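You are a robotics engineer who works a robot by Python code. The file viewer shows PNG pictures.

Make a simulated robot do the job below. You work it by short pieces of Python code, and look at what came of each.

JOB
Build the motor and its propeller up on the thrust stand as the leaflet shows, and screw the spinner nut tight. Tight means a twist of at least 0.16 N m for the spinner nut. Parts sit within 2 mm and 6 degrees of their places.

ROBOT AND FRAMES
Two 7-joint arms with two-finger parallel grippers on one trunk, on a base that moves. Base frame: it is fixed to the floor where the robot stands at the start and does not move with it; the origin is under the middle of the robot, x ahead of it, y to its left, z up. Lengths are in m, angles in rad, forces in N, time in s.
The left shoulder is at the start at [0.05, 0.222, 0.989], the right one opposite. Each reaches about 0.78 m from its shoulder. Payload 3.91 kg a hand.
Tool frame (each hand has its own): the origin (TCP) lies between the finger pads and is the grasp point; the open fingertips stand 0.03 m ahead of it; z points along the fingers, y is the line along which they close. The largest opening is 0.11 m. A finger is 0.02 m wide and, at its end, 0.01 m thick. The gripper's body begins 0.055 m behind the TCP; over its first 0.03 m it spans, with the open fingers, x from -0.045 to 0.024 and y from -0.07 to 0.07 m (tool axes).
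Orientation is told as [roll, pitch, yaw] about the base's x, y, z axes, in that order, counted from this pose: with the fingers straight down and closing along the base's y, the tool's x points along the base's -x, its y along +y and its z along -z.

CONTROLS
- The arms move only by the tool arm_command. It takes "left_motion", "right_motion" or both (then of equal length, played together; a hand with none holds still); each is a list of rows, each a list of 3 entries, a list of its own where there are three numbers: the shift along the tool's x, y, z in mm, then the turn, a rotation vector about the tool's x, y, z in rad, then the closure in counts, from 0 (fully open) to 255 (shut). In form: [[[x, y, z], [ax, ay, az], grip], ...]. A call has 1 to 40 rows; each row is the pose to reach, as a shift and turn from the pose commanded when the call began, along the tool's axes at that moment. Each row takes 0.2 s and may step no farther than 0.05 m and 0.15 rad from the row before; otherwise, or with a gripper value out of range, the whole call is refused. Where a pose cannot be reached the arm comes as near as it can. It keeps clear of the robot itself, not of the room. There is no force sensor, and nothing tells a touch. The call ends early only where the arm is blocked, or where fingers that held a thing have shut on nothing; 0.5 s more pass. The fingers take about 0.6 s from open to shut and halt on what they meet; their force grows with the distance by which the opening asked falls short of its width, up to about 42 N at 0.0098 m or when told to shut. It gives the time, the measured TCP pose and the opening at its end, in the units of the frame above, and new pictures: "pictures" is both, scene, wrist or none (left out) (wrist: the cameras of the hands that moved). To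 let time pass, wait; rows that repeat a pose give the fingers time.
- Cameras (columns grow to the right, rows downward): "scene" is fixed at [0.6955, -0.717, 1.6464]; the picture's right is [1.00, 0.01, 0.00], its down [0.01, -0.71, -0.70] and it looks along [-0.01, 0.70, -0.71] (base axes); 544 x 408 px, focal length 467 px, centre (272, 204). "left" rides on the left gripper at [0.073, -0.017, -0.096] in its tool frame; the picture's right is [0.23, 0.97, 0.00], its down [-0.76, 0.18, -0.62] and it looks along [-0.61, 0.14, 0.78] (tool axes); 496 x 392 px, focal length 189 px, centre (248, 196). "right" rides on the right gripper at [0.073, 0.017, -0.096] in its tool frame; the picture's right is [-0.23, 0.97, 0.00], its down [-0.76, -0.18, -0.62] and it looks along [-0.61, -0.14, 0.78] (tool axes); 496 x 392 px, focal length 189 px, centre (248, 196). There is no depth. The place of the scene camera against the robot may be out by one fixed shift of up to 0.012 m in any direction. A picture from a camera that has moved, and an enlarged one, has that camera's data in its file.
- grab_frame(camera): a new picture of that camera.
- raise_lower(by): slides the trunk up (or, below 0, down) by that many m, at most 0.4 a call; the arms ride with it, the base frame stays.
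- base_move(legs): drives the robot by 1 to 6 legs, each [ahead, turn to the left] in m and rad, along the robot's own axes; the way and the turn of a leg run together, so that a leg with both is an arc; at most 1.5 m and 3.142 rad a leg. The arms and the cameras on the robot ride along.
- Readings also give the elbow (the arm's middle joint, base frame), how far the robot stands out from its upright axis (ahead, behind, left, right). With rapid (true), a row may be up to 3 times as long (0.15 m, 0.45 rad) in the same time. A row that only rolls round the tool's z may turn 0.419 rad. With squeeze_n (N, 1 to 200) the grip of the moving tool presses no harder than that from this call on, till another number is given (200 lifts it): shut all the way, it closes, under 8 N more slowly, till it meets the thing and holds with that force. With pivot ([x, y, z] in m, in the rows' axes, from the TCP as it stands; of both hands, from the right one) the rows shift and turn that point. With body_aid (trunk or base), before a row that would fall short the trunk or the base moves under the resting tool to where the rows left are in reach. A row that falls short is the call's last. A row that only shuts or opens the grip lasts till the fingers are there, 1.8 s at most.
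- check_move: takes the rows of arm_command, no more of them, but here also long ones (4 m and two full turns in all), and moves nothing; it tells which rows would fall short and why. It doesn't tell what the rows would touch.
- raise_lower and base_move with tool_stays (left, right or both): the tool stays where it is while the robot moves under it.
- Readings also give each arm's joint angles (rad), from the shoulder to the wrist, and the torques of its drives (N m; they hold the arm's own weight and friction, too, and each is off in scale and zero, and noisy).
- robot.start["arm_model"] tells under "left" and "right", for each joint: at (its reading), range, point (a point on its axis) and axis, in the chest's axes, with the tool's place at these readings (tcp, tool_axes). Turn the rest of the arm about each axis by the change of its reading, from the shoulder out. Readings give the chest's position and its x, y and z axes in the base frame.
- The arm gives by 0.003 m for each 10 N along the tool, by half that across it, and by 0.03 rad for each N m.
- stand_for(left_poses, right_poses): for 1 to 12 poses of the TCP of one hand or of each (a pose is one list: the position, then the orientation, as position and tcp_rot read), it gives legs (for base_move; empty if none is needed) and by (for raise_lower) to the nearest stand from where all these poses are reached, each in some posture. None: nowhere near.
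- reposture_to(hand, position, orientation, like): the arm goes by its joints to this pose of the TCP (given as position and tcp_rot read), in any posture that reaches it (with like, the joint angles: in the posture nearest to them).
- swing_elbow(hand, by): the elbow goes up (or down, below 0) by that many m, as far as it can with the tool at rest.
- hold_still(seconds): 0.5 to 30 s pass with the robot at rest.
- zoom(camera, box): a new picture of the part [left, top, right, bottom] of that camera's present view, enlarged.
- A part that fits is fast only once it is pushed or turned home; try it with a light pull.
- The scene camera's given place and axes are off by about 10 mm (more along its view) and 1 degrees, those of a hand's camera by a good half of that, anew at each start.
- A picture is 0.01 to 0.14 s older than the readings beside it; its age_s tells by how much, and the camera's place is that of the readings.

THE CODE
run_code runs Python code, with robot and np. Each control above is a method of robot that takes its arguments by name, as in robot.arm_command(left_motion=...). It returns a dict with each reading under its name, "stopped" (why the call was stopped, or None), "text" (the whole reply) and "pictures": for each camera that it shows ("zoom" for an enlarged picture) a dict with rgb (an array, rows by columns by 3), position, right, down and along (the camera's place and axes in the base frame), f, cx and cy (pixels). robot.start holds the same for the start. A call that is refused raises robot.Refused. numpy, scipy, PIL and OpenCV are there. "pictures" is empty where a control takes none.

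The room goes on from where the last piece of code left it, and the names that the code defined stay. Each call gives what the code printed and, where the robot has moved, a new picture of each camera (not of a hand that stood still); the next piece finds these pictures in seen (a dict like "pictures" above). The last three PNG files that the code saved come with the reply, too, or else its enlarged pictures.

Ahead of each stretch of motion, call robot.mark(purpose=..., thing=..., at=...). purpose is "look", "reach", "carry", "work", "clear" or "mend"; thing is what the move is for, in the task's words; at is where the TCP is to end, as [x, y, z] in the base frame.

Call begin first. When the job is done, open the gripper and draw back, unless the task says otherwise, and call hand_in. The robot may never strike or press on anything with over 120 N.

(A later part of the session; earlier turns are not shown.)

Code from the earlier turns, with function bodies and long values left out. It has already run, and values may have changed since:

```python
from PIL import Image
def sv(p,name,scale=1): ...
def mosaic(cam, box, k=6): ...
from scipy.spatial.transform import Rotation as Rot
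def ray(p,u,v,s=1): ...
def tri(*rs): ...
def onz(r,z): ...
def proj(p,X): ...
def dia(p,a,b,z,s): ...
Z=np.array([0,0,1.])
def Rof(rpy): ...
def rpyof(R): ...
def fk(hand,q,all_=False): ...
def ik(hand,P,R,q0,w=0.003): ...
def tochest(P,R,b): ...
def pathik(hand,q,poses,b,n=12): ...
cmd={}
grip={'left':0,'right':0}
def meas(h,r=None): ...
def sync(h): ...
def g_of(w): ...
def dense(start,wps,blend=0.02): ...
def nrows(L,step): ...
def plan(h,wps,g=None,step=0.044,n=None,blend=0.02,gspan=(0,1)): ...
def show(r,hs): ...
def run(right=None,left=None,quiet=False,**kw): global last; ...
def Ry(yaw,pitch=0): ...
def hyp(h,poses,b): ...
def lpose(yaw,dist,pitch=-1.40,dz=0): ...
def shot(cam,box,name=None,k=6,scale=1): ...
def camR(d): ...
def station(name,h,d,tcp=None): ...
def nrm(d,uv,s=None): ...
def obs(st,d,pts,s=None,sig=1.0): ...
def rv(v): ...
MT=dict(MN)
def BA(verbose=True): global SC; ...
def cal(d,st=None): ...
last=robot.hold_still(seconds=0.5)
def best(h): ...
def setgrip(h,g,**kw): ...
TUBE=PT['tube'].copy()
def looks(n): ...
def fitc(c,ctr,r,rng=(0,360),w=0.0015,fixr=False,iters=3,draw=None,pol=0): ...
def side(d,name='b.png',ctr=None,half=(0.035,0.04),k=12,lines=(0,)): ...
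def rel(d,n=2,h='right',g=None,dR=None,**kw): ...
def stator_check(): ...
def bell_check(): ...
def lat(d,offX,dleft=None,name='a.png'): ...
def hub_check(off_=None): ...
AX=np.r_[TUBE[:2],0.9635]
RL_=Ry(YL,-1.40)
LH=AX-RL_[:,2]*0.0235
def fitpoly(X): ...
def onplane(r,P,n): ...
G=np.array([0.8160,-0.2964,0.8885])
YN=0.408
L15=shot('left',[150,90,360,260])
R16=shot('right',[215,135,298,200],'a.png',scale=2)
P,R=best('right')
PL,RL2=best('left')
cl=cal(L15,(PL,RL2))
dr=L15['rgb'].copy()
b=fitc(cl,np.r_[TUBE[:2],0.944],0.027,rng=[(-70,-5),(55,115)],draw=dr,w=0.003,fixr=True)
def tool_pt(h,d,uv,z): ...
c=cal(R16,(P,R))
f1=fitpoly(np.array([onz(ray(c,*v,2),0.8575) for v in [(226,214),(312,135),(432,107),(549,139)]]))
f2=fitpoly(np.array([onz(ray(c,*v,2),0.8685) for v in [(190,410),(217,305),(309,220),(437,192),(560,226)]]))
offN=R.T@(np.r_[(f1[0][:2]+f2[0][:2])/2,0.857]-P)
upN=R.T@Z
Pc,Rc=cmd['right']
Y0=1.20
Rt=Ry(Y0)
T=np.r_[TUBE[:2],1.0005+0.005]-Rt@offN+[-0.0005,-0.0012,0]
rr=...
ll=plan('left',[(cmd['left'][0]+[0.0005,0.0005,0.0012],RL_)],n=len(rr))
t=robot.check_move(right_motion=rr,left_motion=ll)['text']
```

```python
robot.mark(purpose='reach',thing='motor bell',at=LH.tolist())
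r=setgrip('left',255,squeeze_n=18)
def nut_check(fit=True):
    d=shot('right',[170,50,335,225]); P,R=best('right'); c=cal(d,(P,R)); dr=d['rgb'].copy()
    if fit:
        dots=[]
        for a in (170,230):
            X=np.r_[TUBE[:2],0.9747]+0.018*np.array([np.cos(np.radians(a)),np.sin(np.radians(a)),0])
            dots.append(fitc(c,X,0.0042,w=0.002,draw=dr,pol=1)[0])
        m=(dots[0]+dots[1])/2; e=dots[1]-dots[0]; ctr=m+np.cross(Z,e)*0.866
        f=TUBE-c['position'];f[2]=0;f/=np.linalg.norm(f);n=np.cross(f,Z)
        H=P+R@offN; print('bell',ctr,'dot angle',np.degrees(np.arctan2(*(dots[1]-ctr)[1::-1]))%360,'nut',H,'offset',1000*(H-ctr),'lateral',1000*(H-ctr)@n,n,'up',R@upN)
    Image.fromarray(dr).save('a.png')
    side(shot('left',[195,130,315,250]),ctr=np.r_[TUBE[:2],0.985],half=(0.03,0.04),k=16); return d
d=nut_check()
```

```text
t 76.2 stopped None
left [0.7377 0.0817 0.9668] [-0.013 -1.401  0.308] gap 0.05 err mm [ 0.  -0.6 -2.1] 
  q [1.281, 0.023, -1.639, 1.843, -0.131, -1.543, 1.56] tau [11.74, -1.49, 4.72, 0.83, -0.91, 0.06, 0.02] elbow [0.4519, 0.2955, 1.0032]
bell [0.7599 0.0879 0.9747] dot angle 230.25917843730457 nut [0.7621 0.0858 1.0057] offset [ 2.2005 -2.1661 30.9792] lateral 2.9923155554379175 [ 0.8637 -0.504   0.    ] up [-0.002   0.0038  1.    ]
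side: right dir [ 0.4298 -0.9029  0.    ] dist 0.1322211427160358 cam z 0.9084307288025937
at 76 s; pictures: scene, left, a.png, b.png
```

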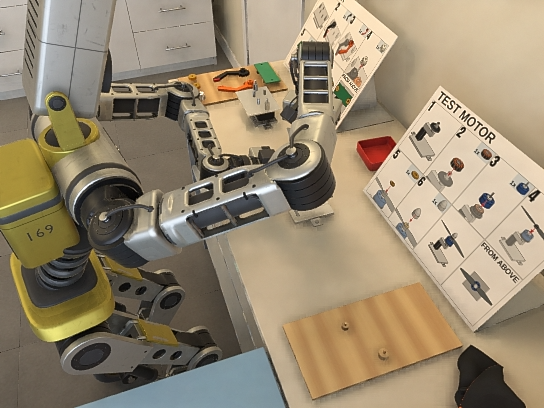

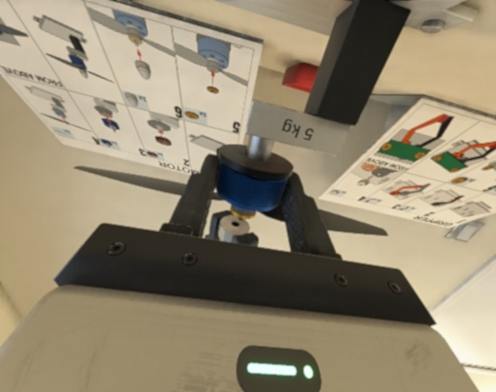

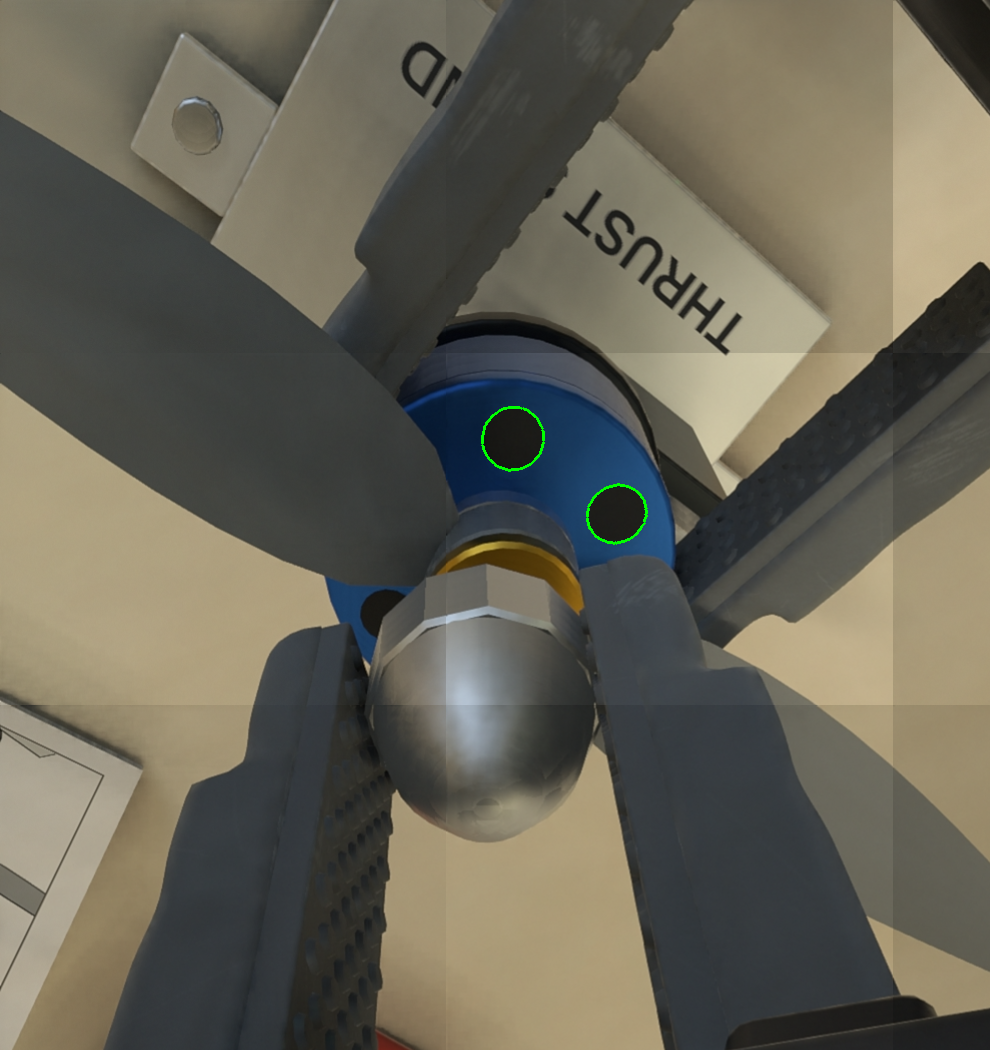

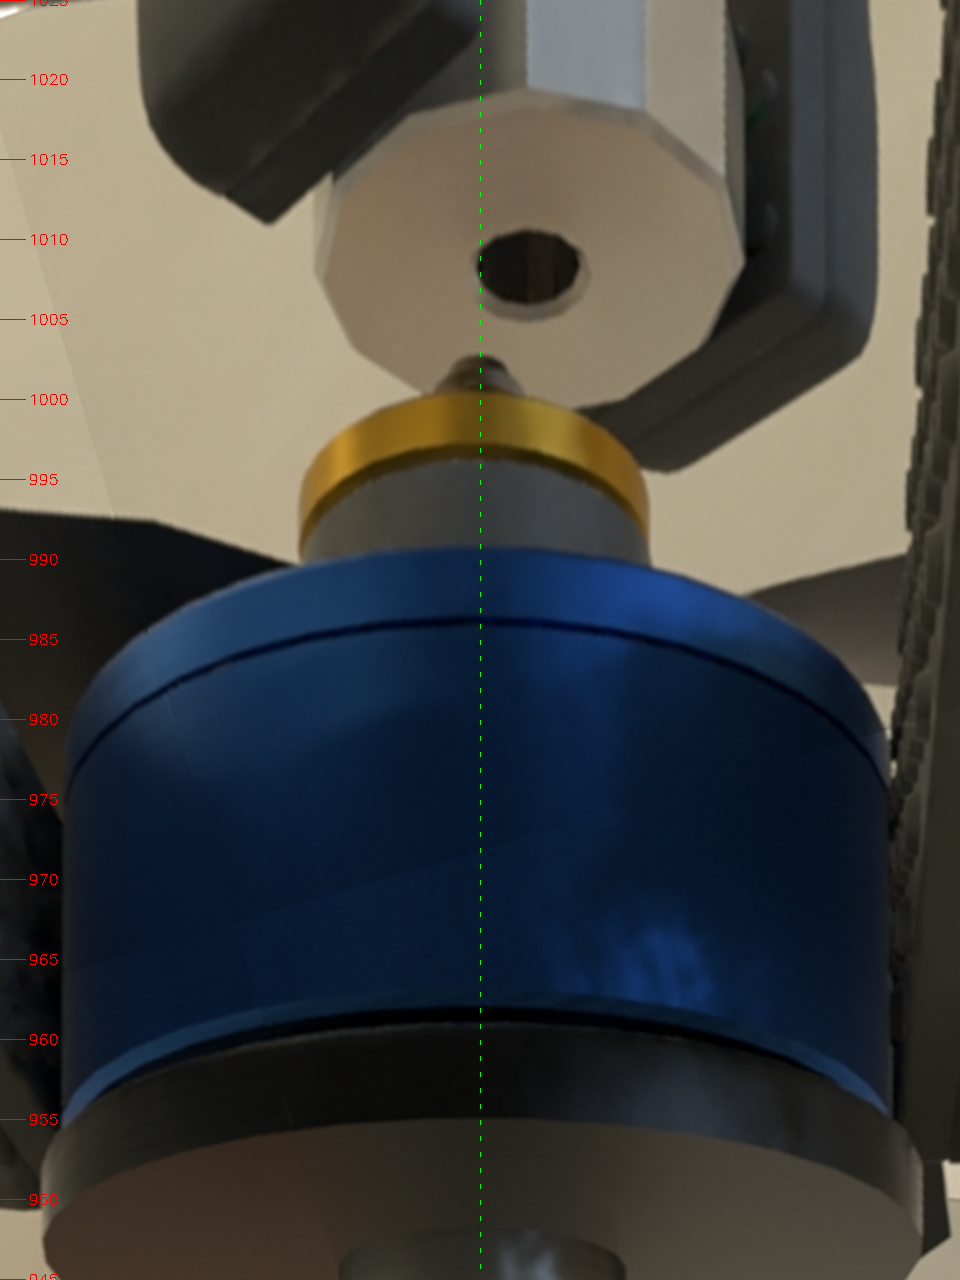

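```python
robot.mark(purpose='carry',thing='spinner nut',at=[0.7597,0.0873,1.031])
r=rel([-1.8,2.4,-4.5],n=2)
d=nut_check()
```

```text
t 76.9 stopped None
right [0.7584 0.0883 1.0346] [-0.005 -0.001  1.197] gap 0.0254 err mm [ 0.6 -0.1  1.6] 
  q [1.993, 0.522, -1.742, 1.484, -1.218, 1.648, -2.813] tau [13.46, -0.72, 4.37, -1.18, -0.02, -0.13, 0.14] elbow [0.7276, -0.1984, 1.1966]
bell [0.7605 0.088  0.9747] dot angle 230.23635389921685 nut [0.7599 0.0885 1.0018] offset [-0.5677  0.4992 27.1223] lateral -0.7484107211155835 [ 0.8367 -0.5477  0.    ] up [-0.003   0.0039  1.    ]
side: right dir [ 0.4296 -0.903   0.    ] dist 0.13226632573958788 cam z 0.9084308071177551
at 77 s; pictures: scene, right, a.png, b.png
```

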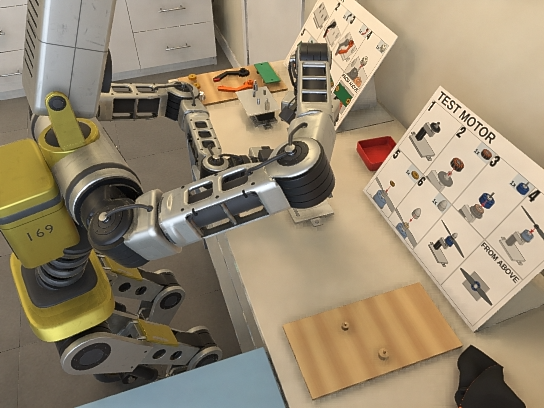

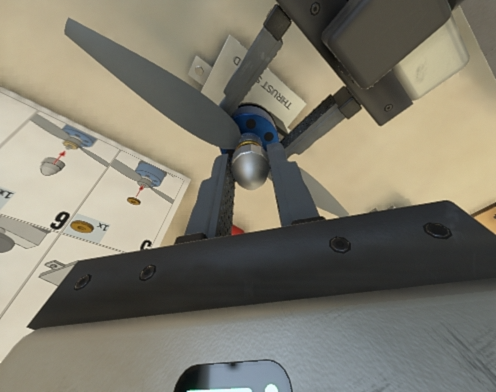

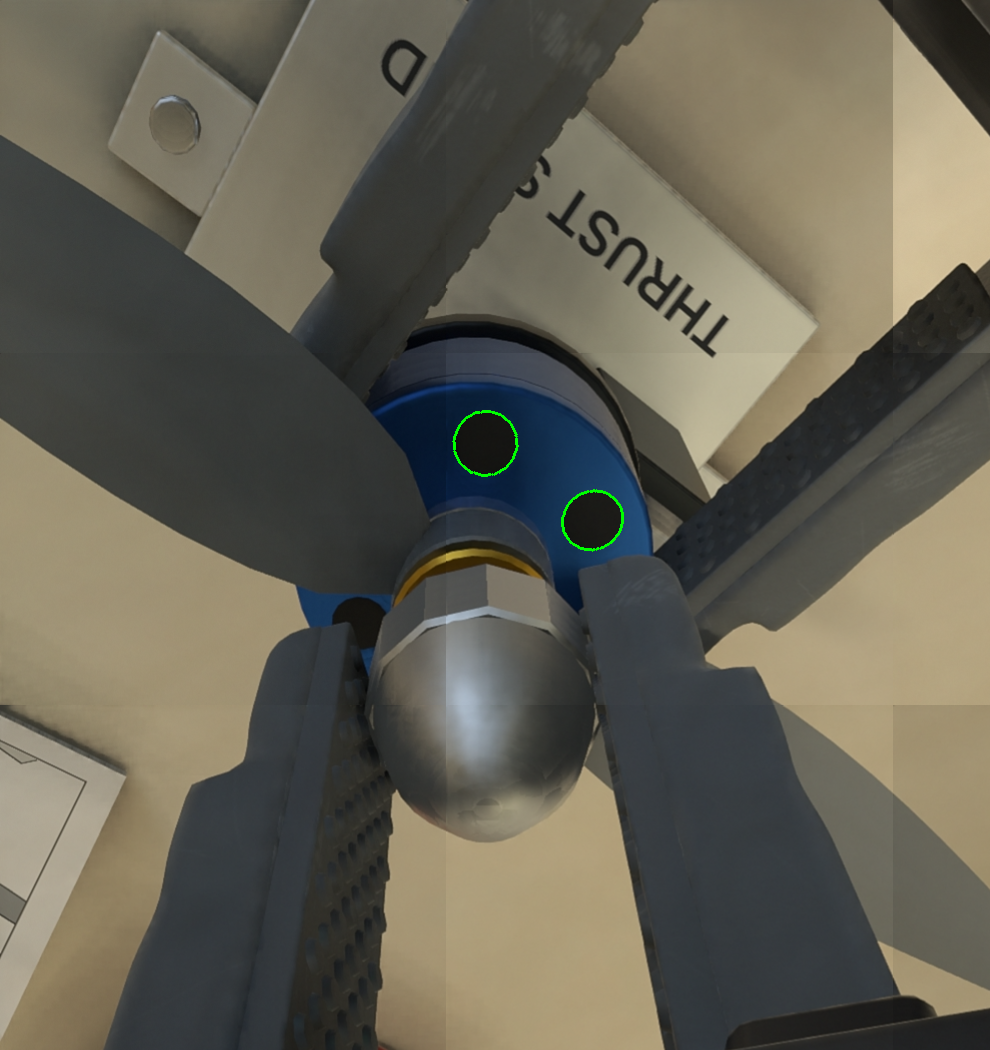

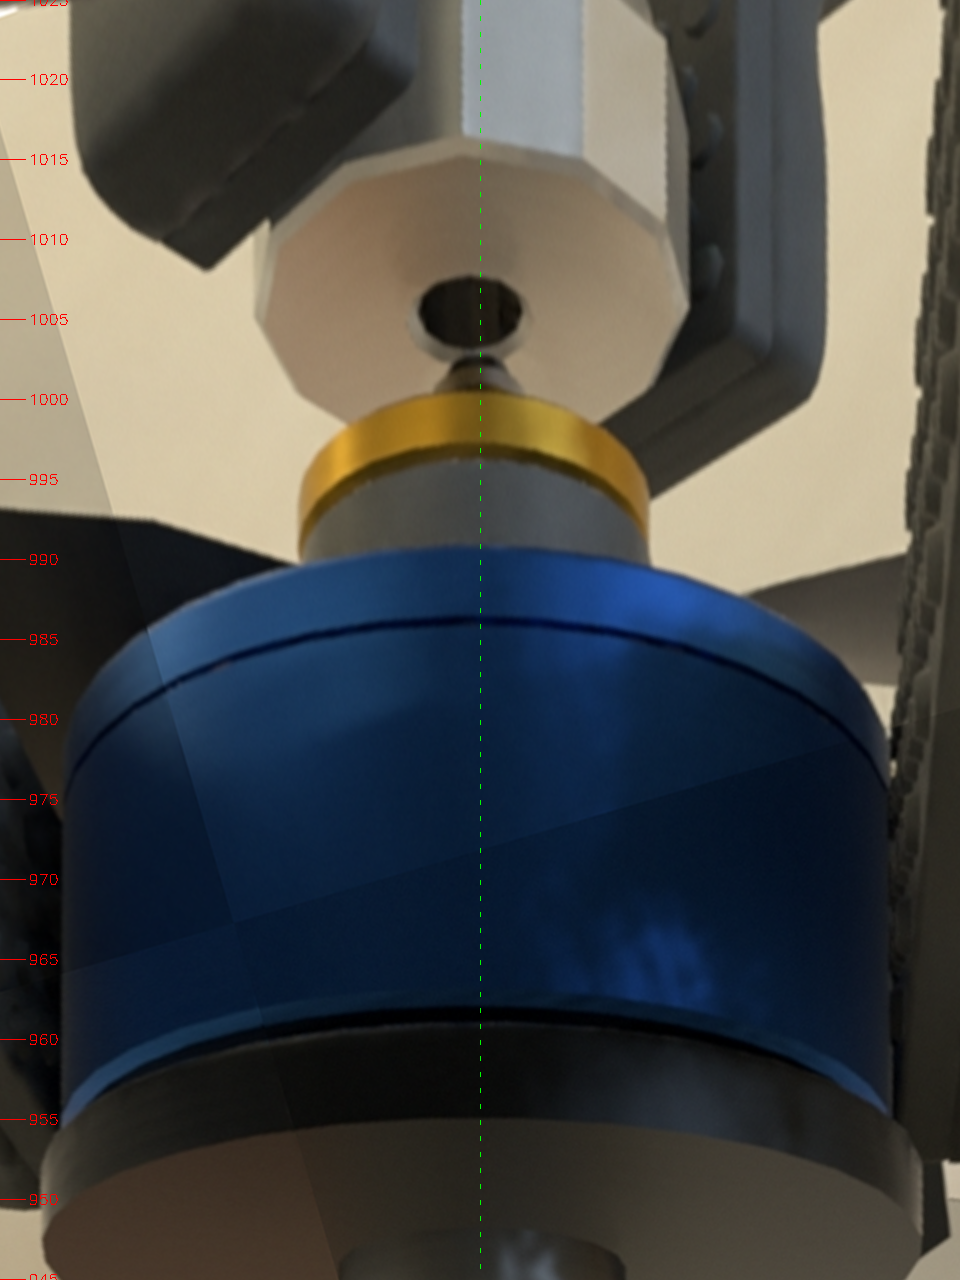

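```python
P,R=cmd['right']
r=run(plan('right',[(P+np.array([0.7,-0.3,-1.2])/1000,R),(P+np.array([0.7,-0.3,-6])/1000,R)],n=4,blend=0))
d=nut_check()
```

```text
t 77.9 stopped None
right [0.759  0.0886 1.0274] [-0.006 -0.005  1.198] gap 0.0254 err mm [0.5 0.5 0.4] 
  q [1.983, 0.527, -1.747, 1.494, -1.229, 1.635, -2.808] tau [12.66, -1.02, 4.3, -1.34, 0.21, -0.19, 0.02] elbow [0.7281, -0.1987, 1.1921]
bell [0.7596 0.0886 0.9747] dot angle 230.41549519811076 nut [0.7599 0.089  0.9953] offset [ 0.3007  0.4523 20.6094] lateral 0.0008947003508774081 [ 0.8337 -0.5522  0.    ] up [-0.0049  0.0013  1.    ]
side: right dir [ 0.4316 -0.9021  0.    ] dist 0.13238792616044065 cam z 0.9084344682692507
at 78 s; pictures: scene, right, a.png, b.png
```

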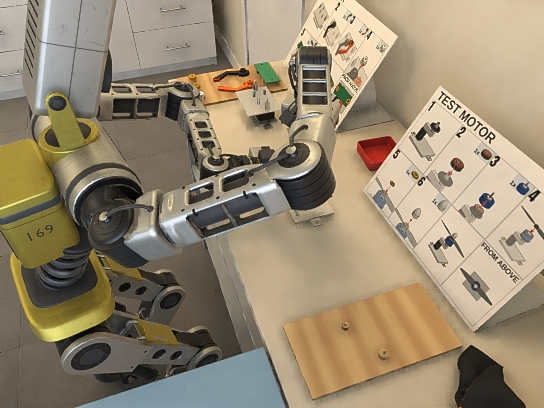

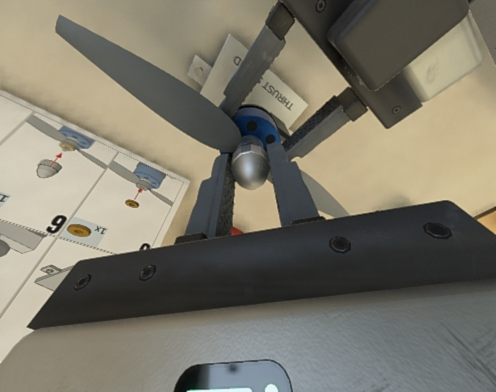

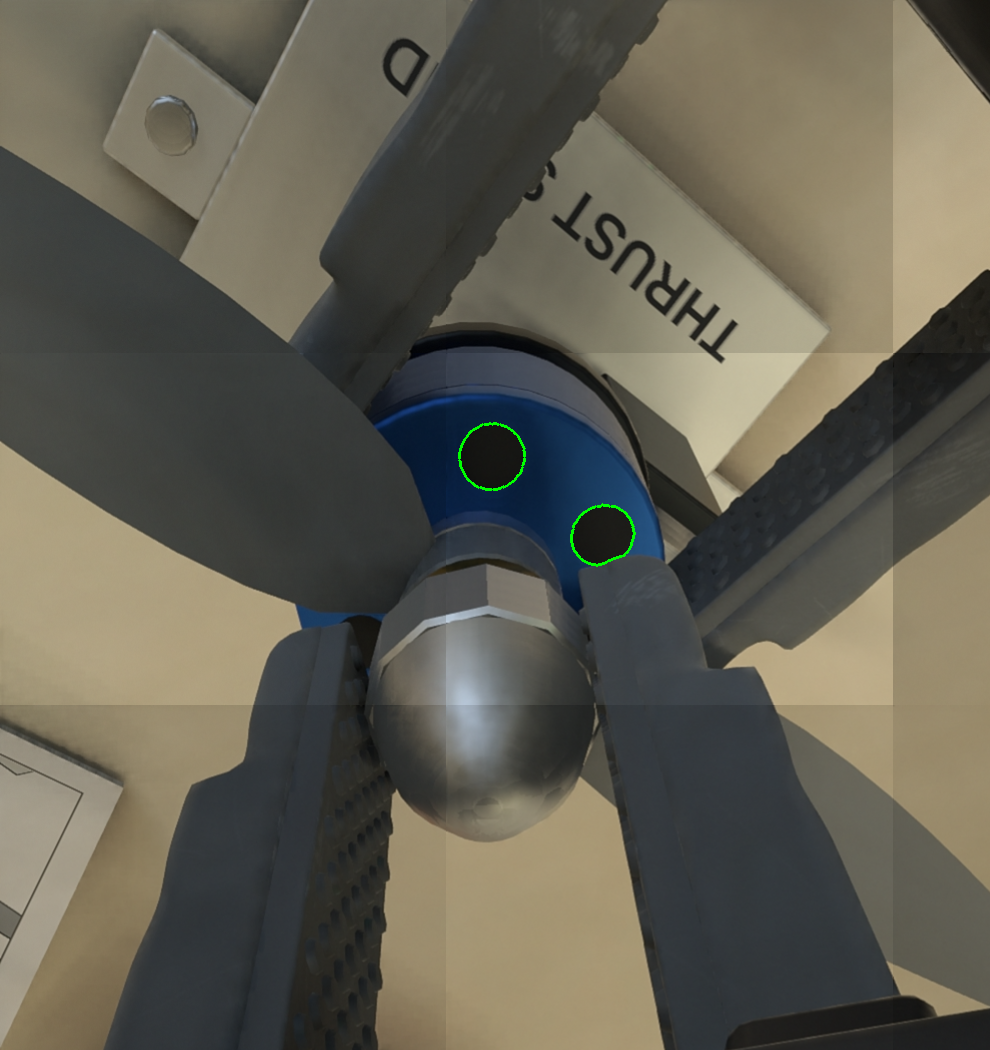

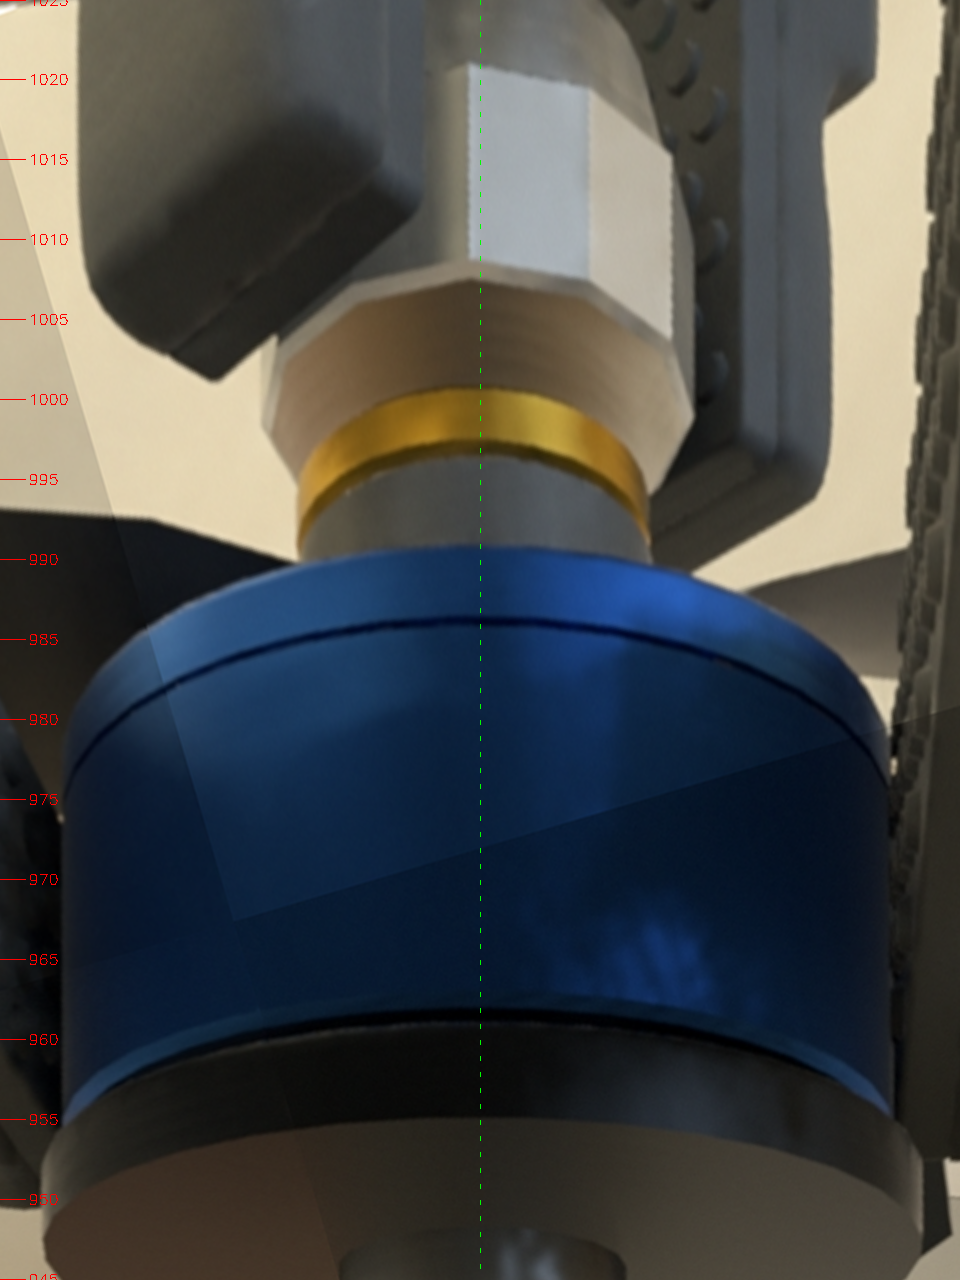

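```python
robot.mark(purpose='work',thing='spinner nut',at=[0.7597,0.088,1.0245])
TURN=0
def turn(a,dz=0,n=None,piv=None,quiet=False,dz0=0,**kw):
    global TURN
    piv=np.zeros(3) if piv is None else np.r_[piv[:2],0]
    n=n or int(np.ceil(abs(a)/0.39)); rows=[]
    for i in range(1,n+1):
        th=a*i/n; s=1000*(piv-rv([0,0,th])@piv)+[0,0,dz0+dz*i/n]
        rows.append([s.tolist(),[0,0,th],grip['right']])
    r=run(rows,quiet=True,**kw)
    if grip['right']==255: TURN+=a
    P,R=meas('right');e=Rot.from_matrix(cmd['right'][1].T@R).as_rotvec()
    if not quiet: print('t %.1f turn %.2f'%(r['clock'],TURN),'P',P,'err',np.round(1000*(P-cmd['right'][0]),1),'roll err %.3f'%e[2],'gap',r['right_finger_gap'],'q7',r['right_joint angles'][6],'tau',r['right_joint torques'],'Ltau',r['left_joint torques'][4:])
    return r
try: r=turn(1.57,dz=0.5,dz0=1.0,piv=offN,squeeze_n=12)
except robot.Refused as e:
    print(e); r=turn(1.57,dz=0.5,dz0=1.0,piv=offN,n=11,squeeze_n=12)
d=nut_check(False)
```

```text
t 79.4 turn 1.57 P [0.7596 0.0892 1.0276] err [1.3 0.1 2.1] roll err 0.007 gap 0.0256 q7 -1.279 tau [11.95, -2.19, 3.24, -1.34, 0.24, -0.76, 0.14] Ltau [-1.07, 0.27, -0.08]
side: right dir [ 0.4328 -0.9015  0.    ] dist 0.1322793035119372 cam z 0.9087248020389057
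at 79 s; pictures: scene, right, a.png, b.png
```

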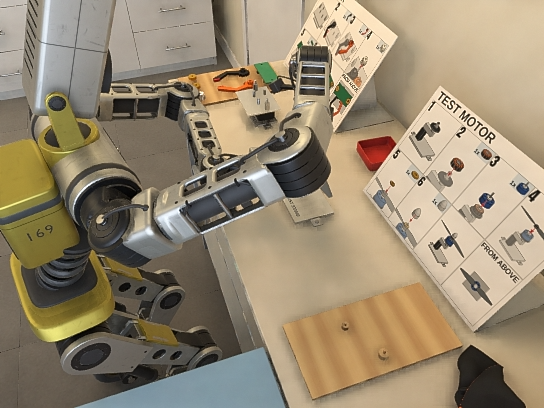

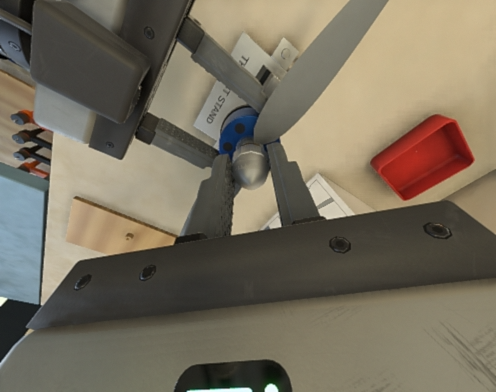

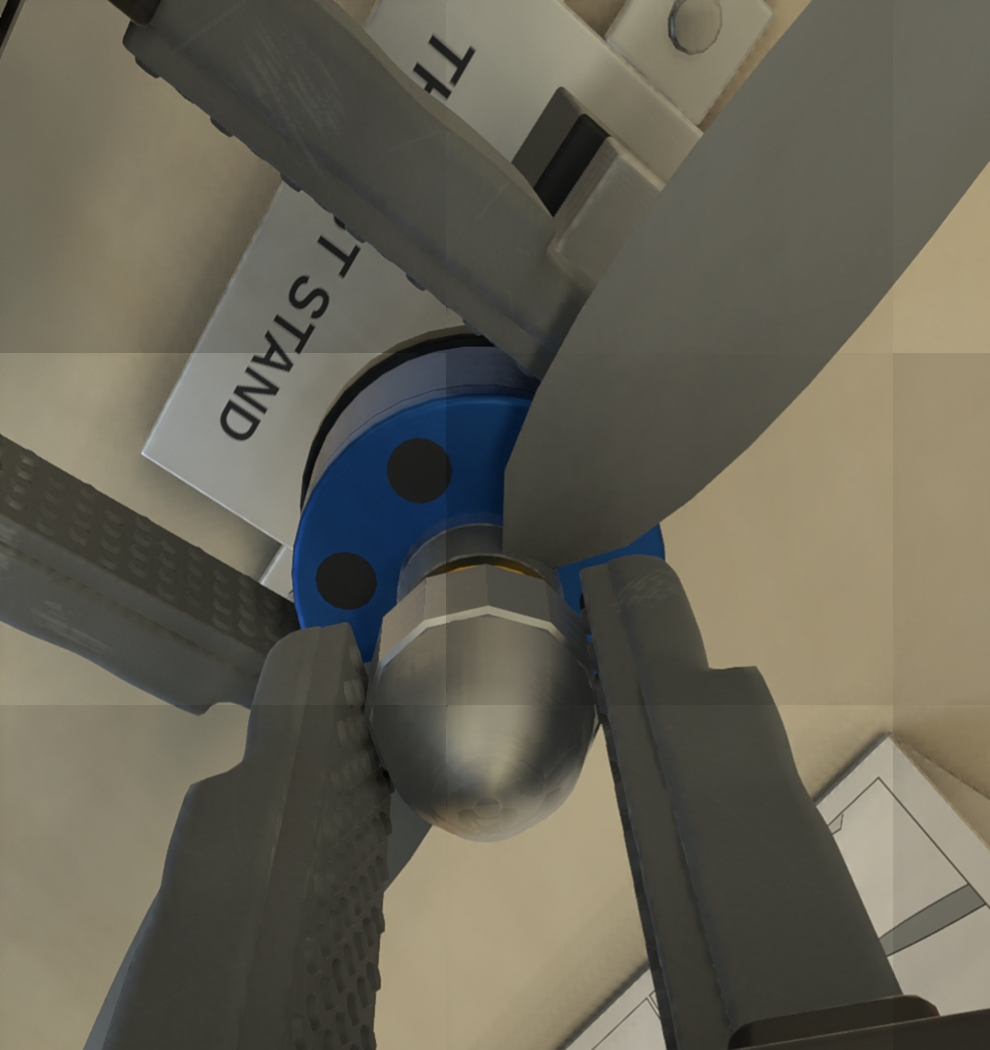

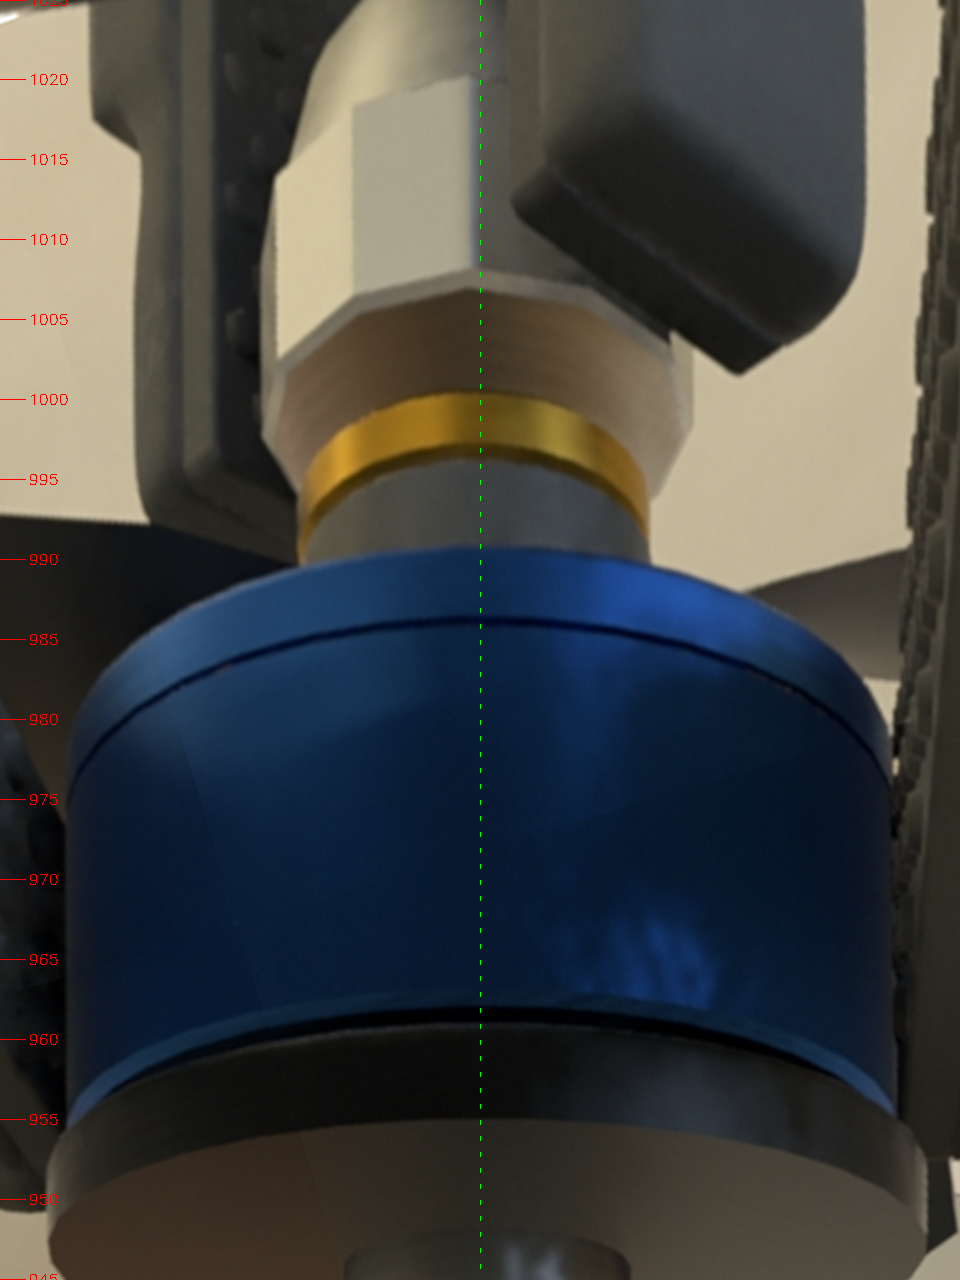

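```python
def turn(a,dz=0,n=None,piv=None,quiet=False,dz0=0,dxy=(0,0),**kw):
    global TURN
    piv=np.zeros(3) if piv is None else np.r_[piv[:2],0]
    n=n or int(np.ceil(abs(a)/0.39)); rows=[]; w=cmd['right'][1].T@np.r_[dxy,0]
    for i in range(1,n+1):
        th=a*i/n; s=1000*(piv-rv([0,0,th])@piv)+[0,0,dz0+dz*i/n]+w*min(1,i/min(n,3))
        rows.append([s.tolist(),[0,0,th],grip['right']])
    r=run(rows,quiet=True,**kw)
    if grip['right']==255: TURN+=a
    P,R=meas('right');e=Rot.from_matrix(cmd['right'][1].T@R).as_rotvec()
    if not quiet: print('t %.1f turn %.2f'%(r['clock'],TURN),'P',P,'err',np.round(1000*(P-cmd['right'][0]),1),'roll err %.3f'%e[2],'gap',r['right_finger_gap'],'q7',r['right_joint angles'][6],'tau',r['right_joint torques'],'Ltau',r['left_joint torques'][4:])
    return r
r=turn(4.19,dz=1.1,piv=offN,dxy=(0.4,-0.4))
d=nut_check(False)
```

```text
t 82.0 turn 5.76 P [0.7586 0.0871 1.0267] err [-0.7 -0.5  2.3] roll err 0.004 gap 0.0256 q7 2.756 tau [11.29, -1.3, 1.84, -2.2, 0.12, -0.26, 0.15] Ltau [-1.15, 0.1, -0.07]
side: right dir [ 0.4329 -0.9015  0.    ] dist 0.13243458921581563 cam z 0.9087157871658952
at 82 s; pictures: scene, right, a.png, b.png
```

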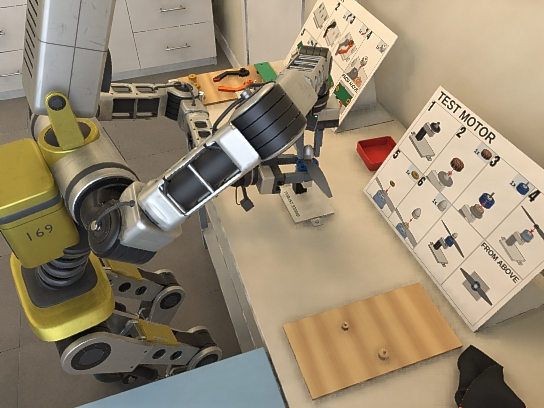

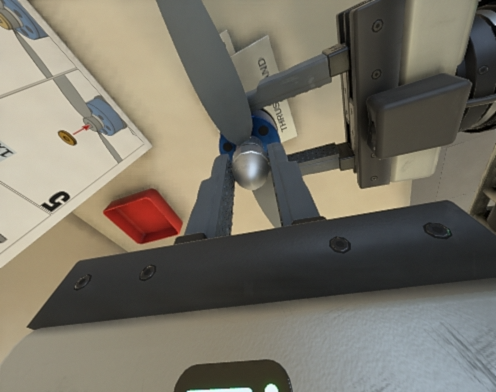

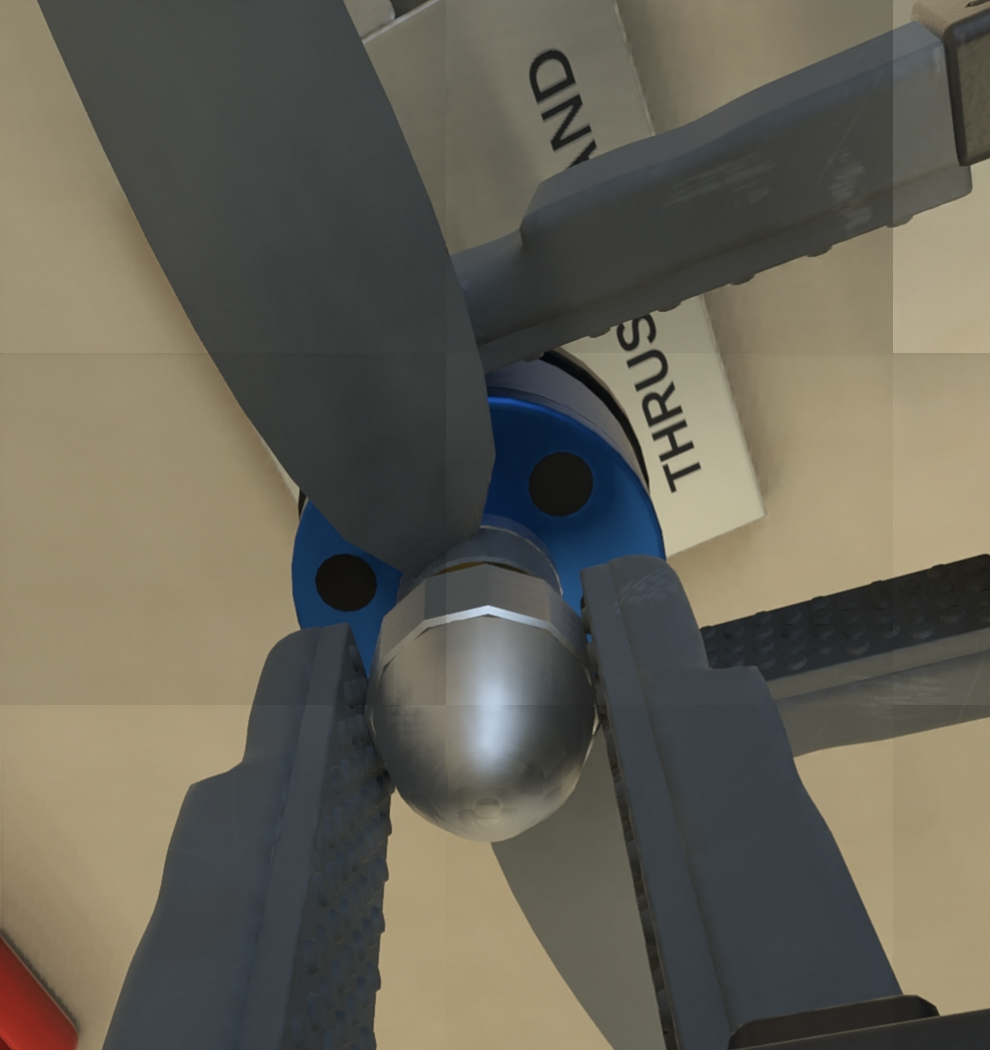

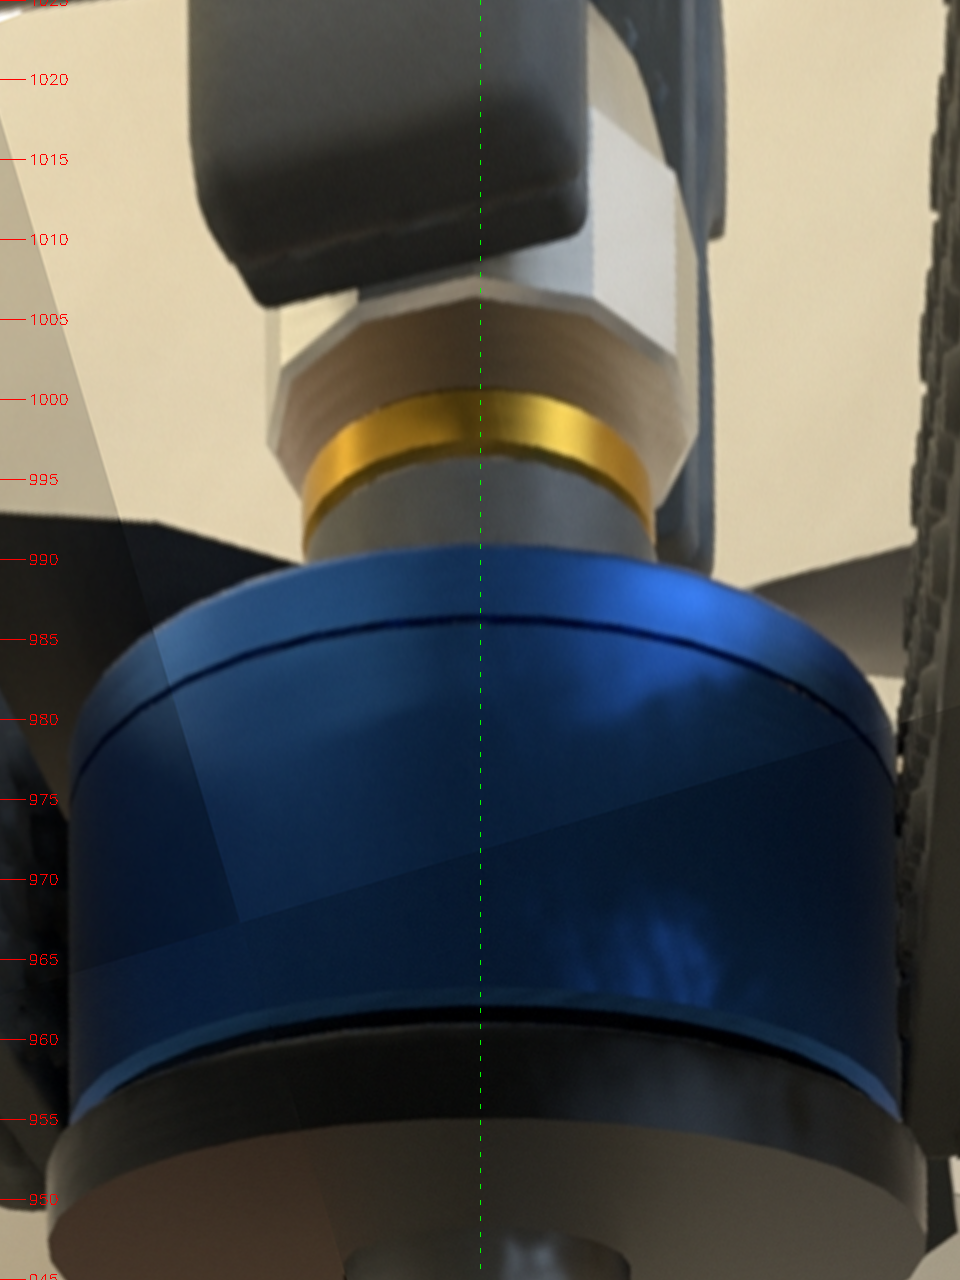

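```python
print([l for l in last['text'].split('\n') if 'allow' in l])
S18=shot('scene',[275,130,335,185],'c.png',scale=3)
r=run([[[0,0,0],[0,0,0],int(g_of(0.036))]],quiet=True)
r=turn(-5.76,dz=-2.0,piv=offN,n=14)
d=nut_check(False)
```

```text
["right joints allow a turn about the tool's z of: [0.349, -5.934]"]
t 85.8 turn 5.76 P [0.7604 0.0876 1.0273] err [ 1.5 -0.1  0.9] roll err 0.003 gap 0.037 q7 -2.793 tau [13.51, -0.26, 4.19, -0.85, 0.04, -0.01, 0.12] Ltau [-1.04, 0.01, 0.08]
side: right dir [ 0.4308 -0.9025  0.    ] dist 0.1327024759042062 cam z 0.9086762931460525
at 86 s; pictures: scene, right, c.png, a.png, b.png
```

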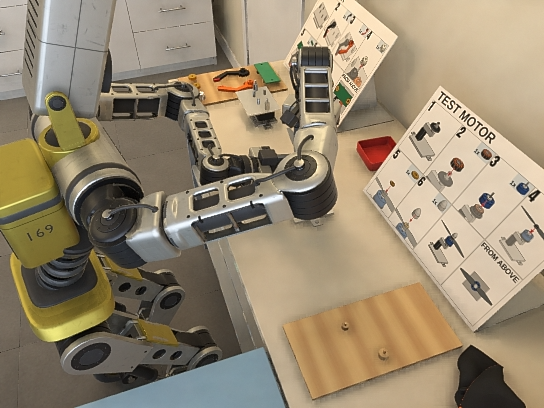

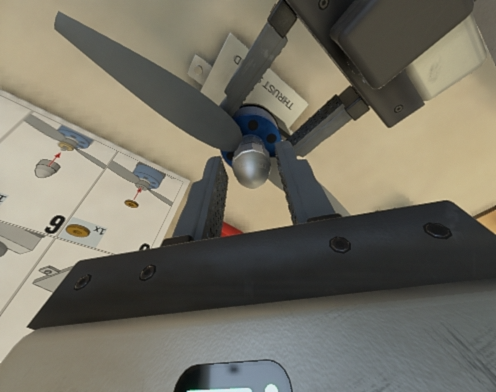

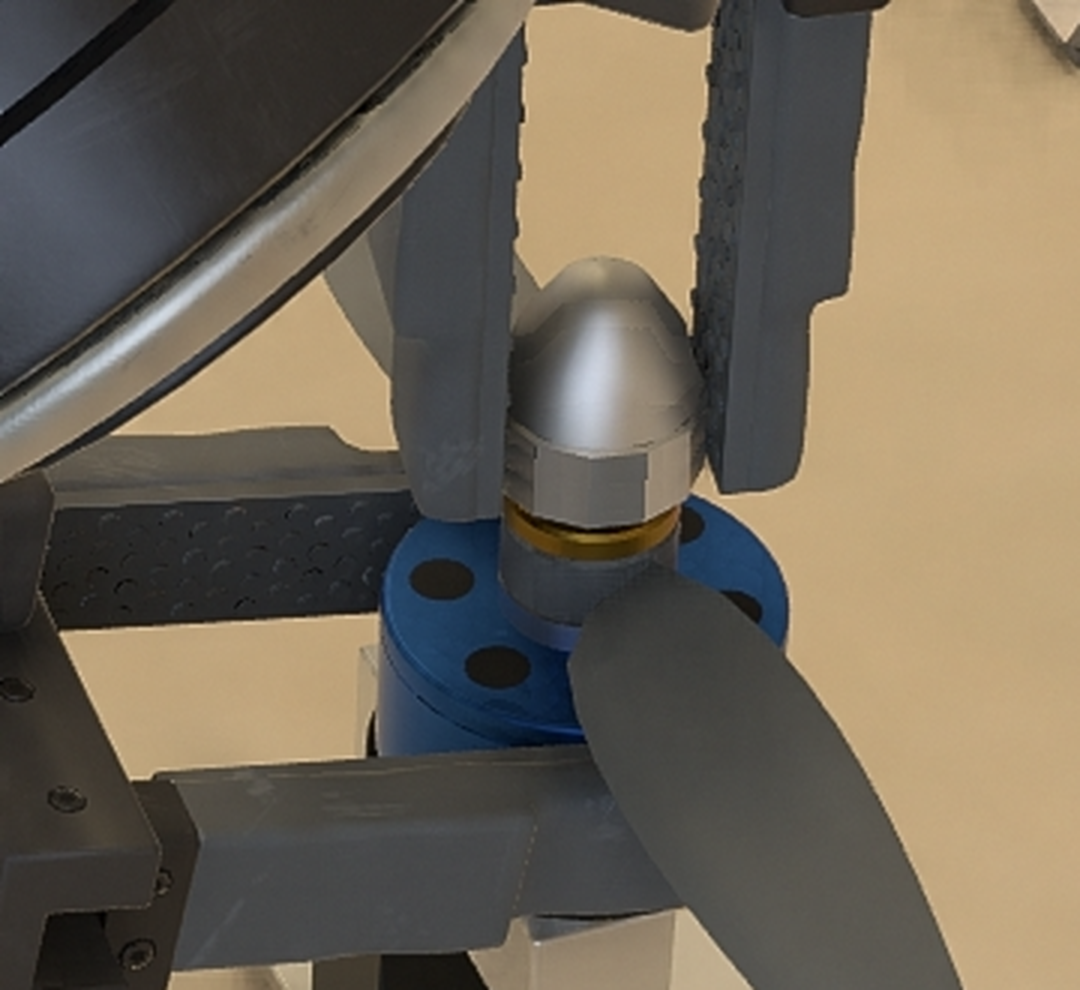

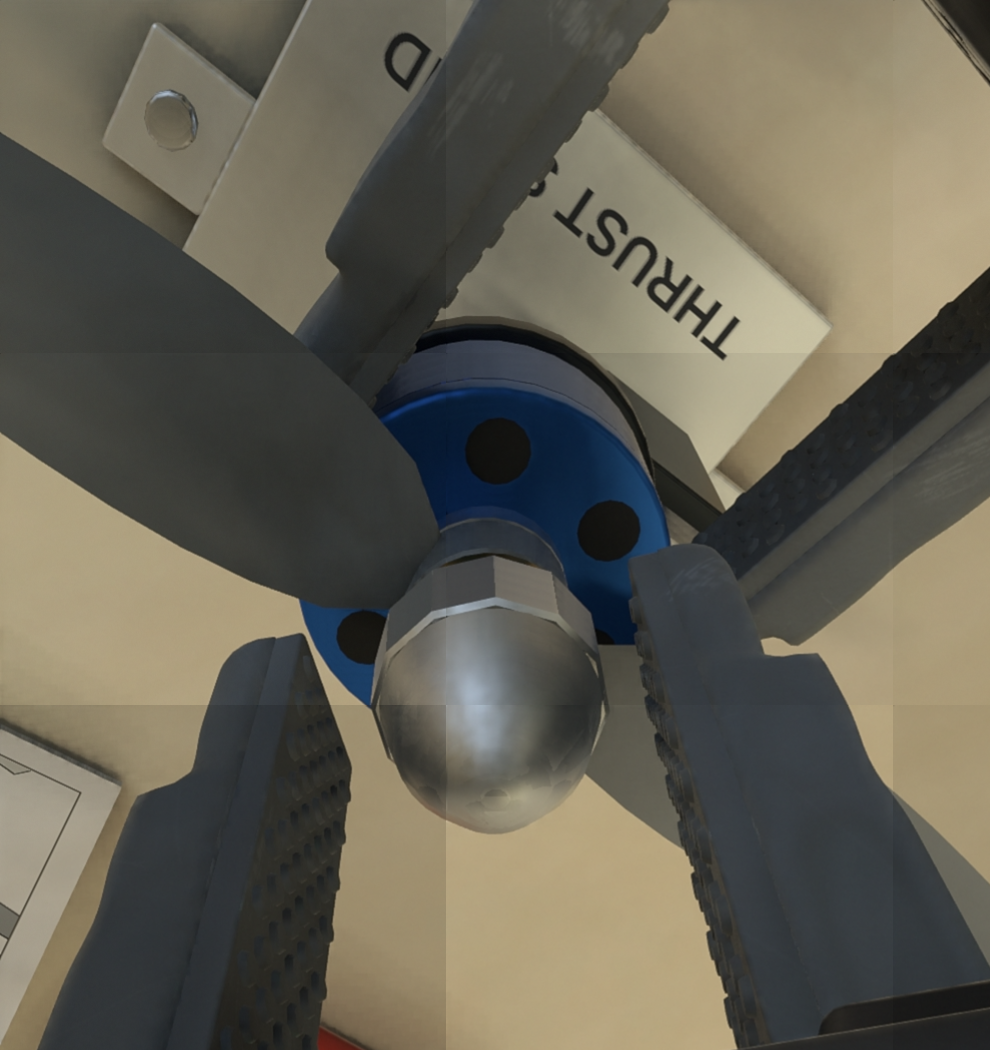

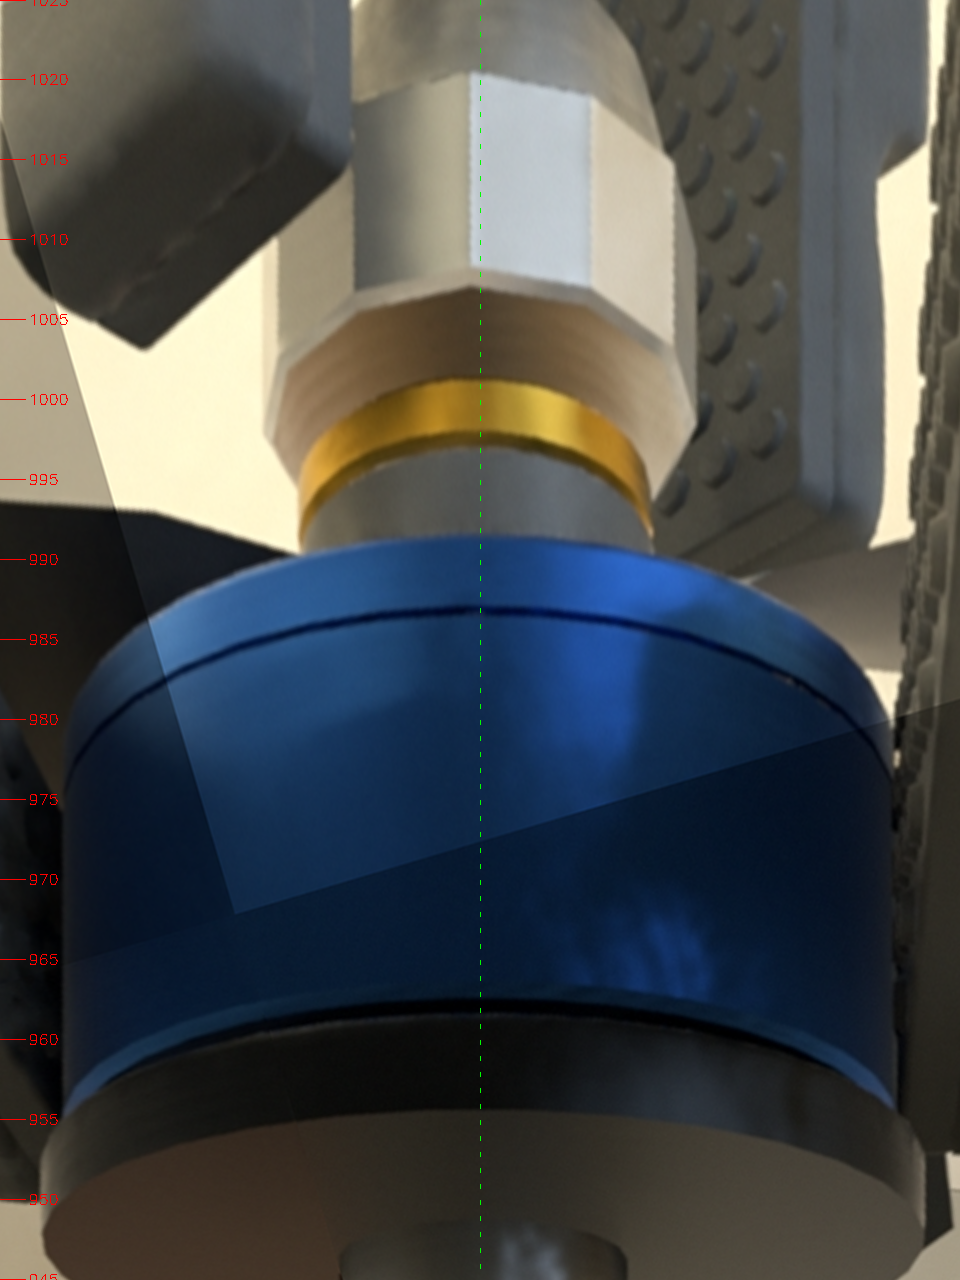

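```python
def gripto(g,dxy=(0,0),**kw):
    w=cmd['right'][1].T@np.r_[dxy,0]
    r=run([[w.tolist(),[0,0,0],int(g)]],quiet=True,**kw); print('gap',r['right_finger_gap'],'tau',r['right_joint torques']); return r
gripto(255)
r=turn(5.76,dz=1.3,piv=offN,dxy=(-0.3,0.3))
d=nut_check(False)
S19=shot('scene',[275,130,335,185],'c.png',scale=3)
```

```text
gap 0.0256 tau [13.44, -0.8, 4.4, -0.91, 0.0, 0.05, 0.08]
t 90.5 turn 11.52 P [0.7603 0.0889 1.0271] err [1.3 1.  2. ] roll err -0.002 gap 0.0255 q7 2.759 tau [12.73, -0.17, 3.11, -3.03, 0.05, -0.12, 0.14] Ltau [-1.04, 0.01, 0.07]
side: right dir [ 0.4306 -0.9026  0.    ] dist 0.13293121708004238 cam z 0.90873374397512
at 90 s; pictures: scene, right, a.png, b.png, c.png
```

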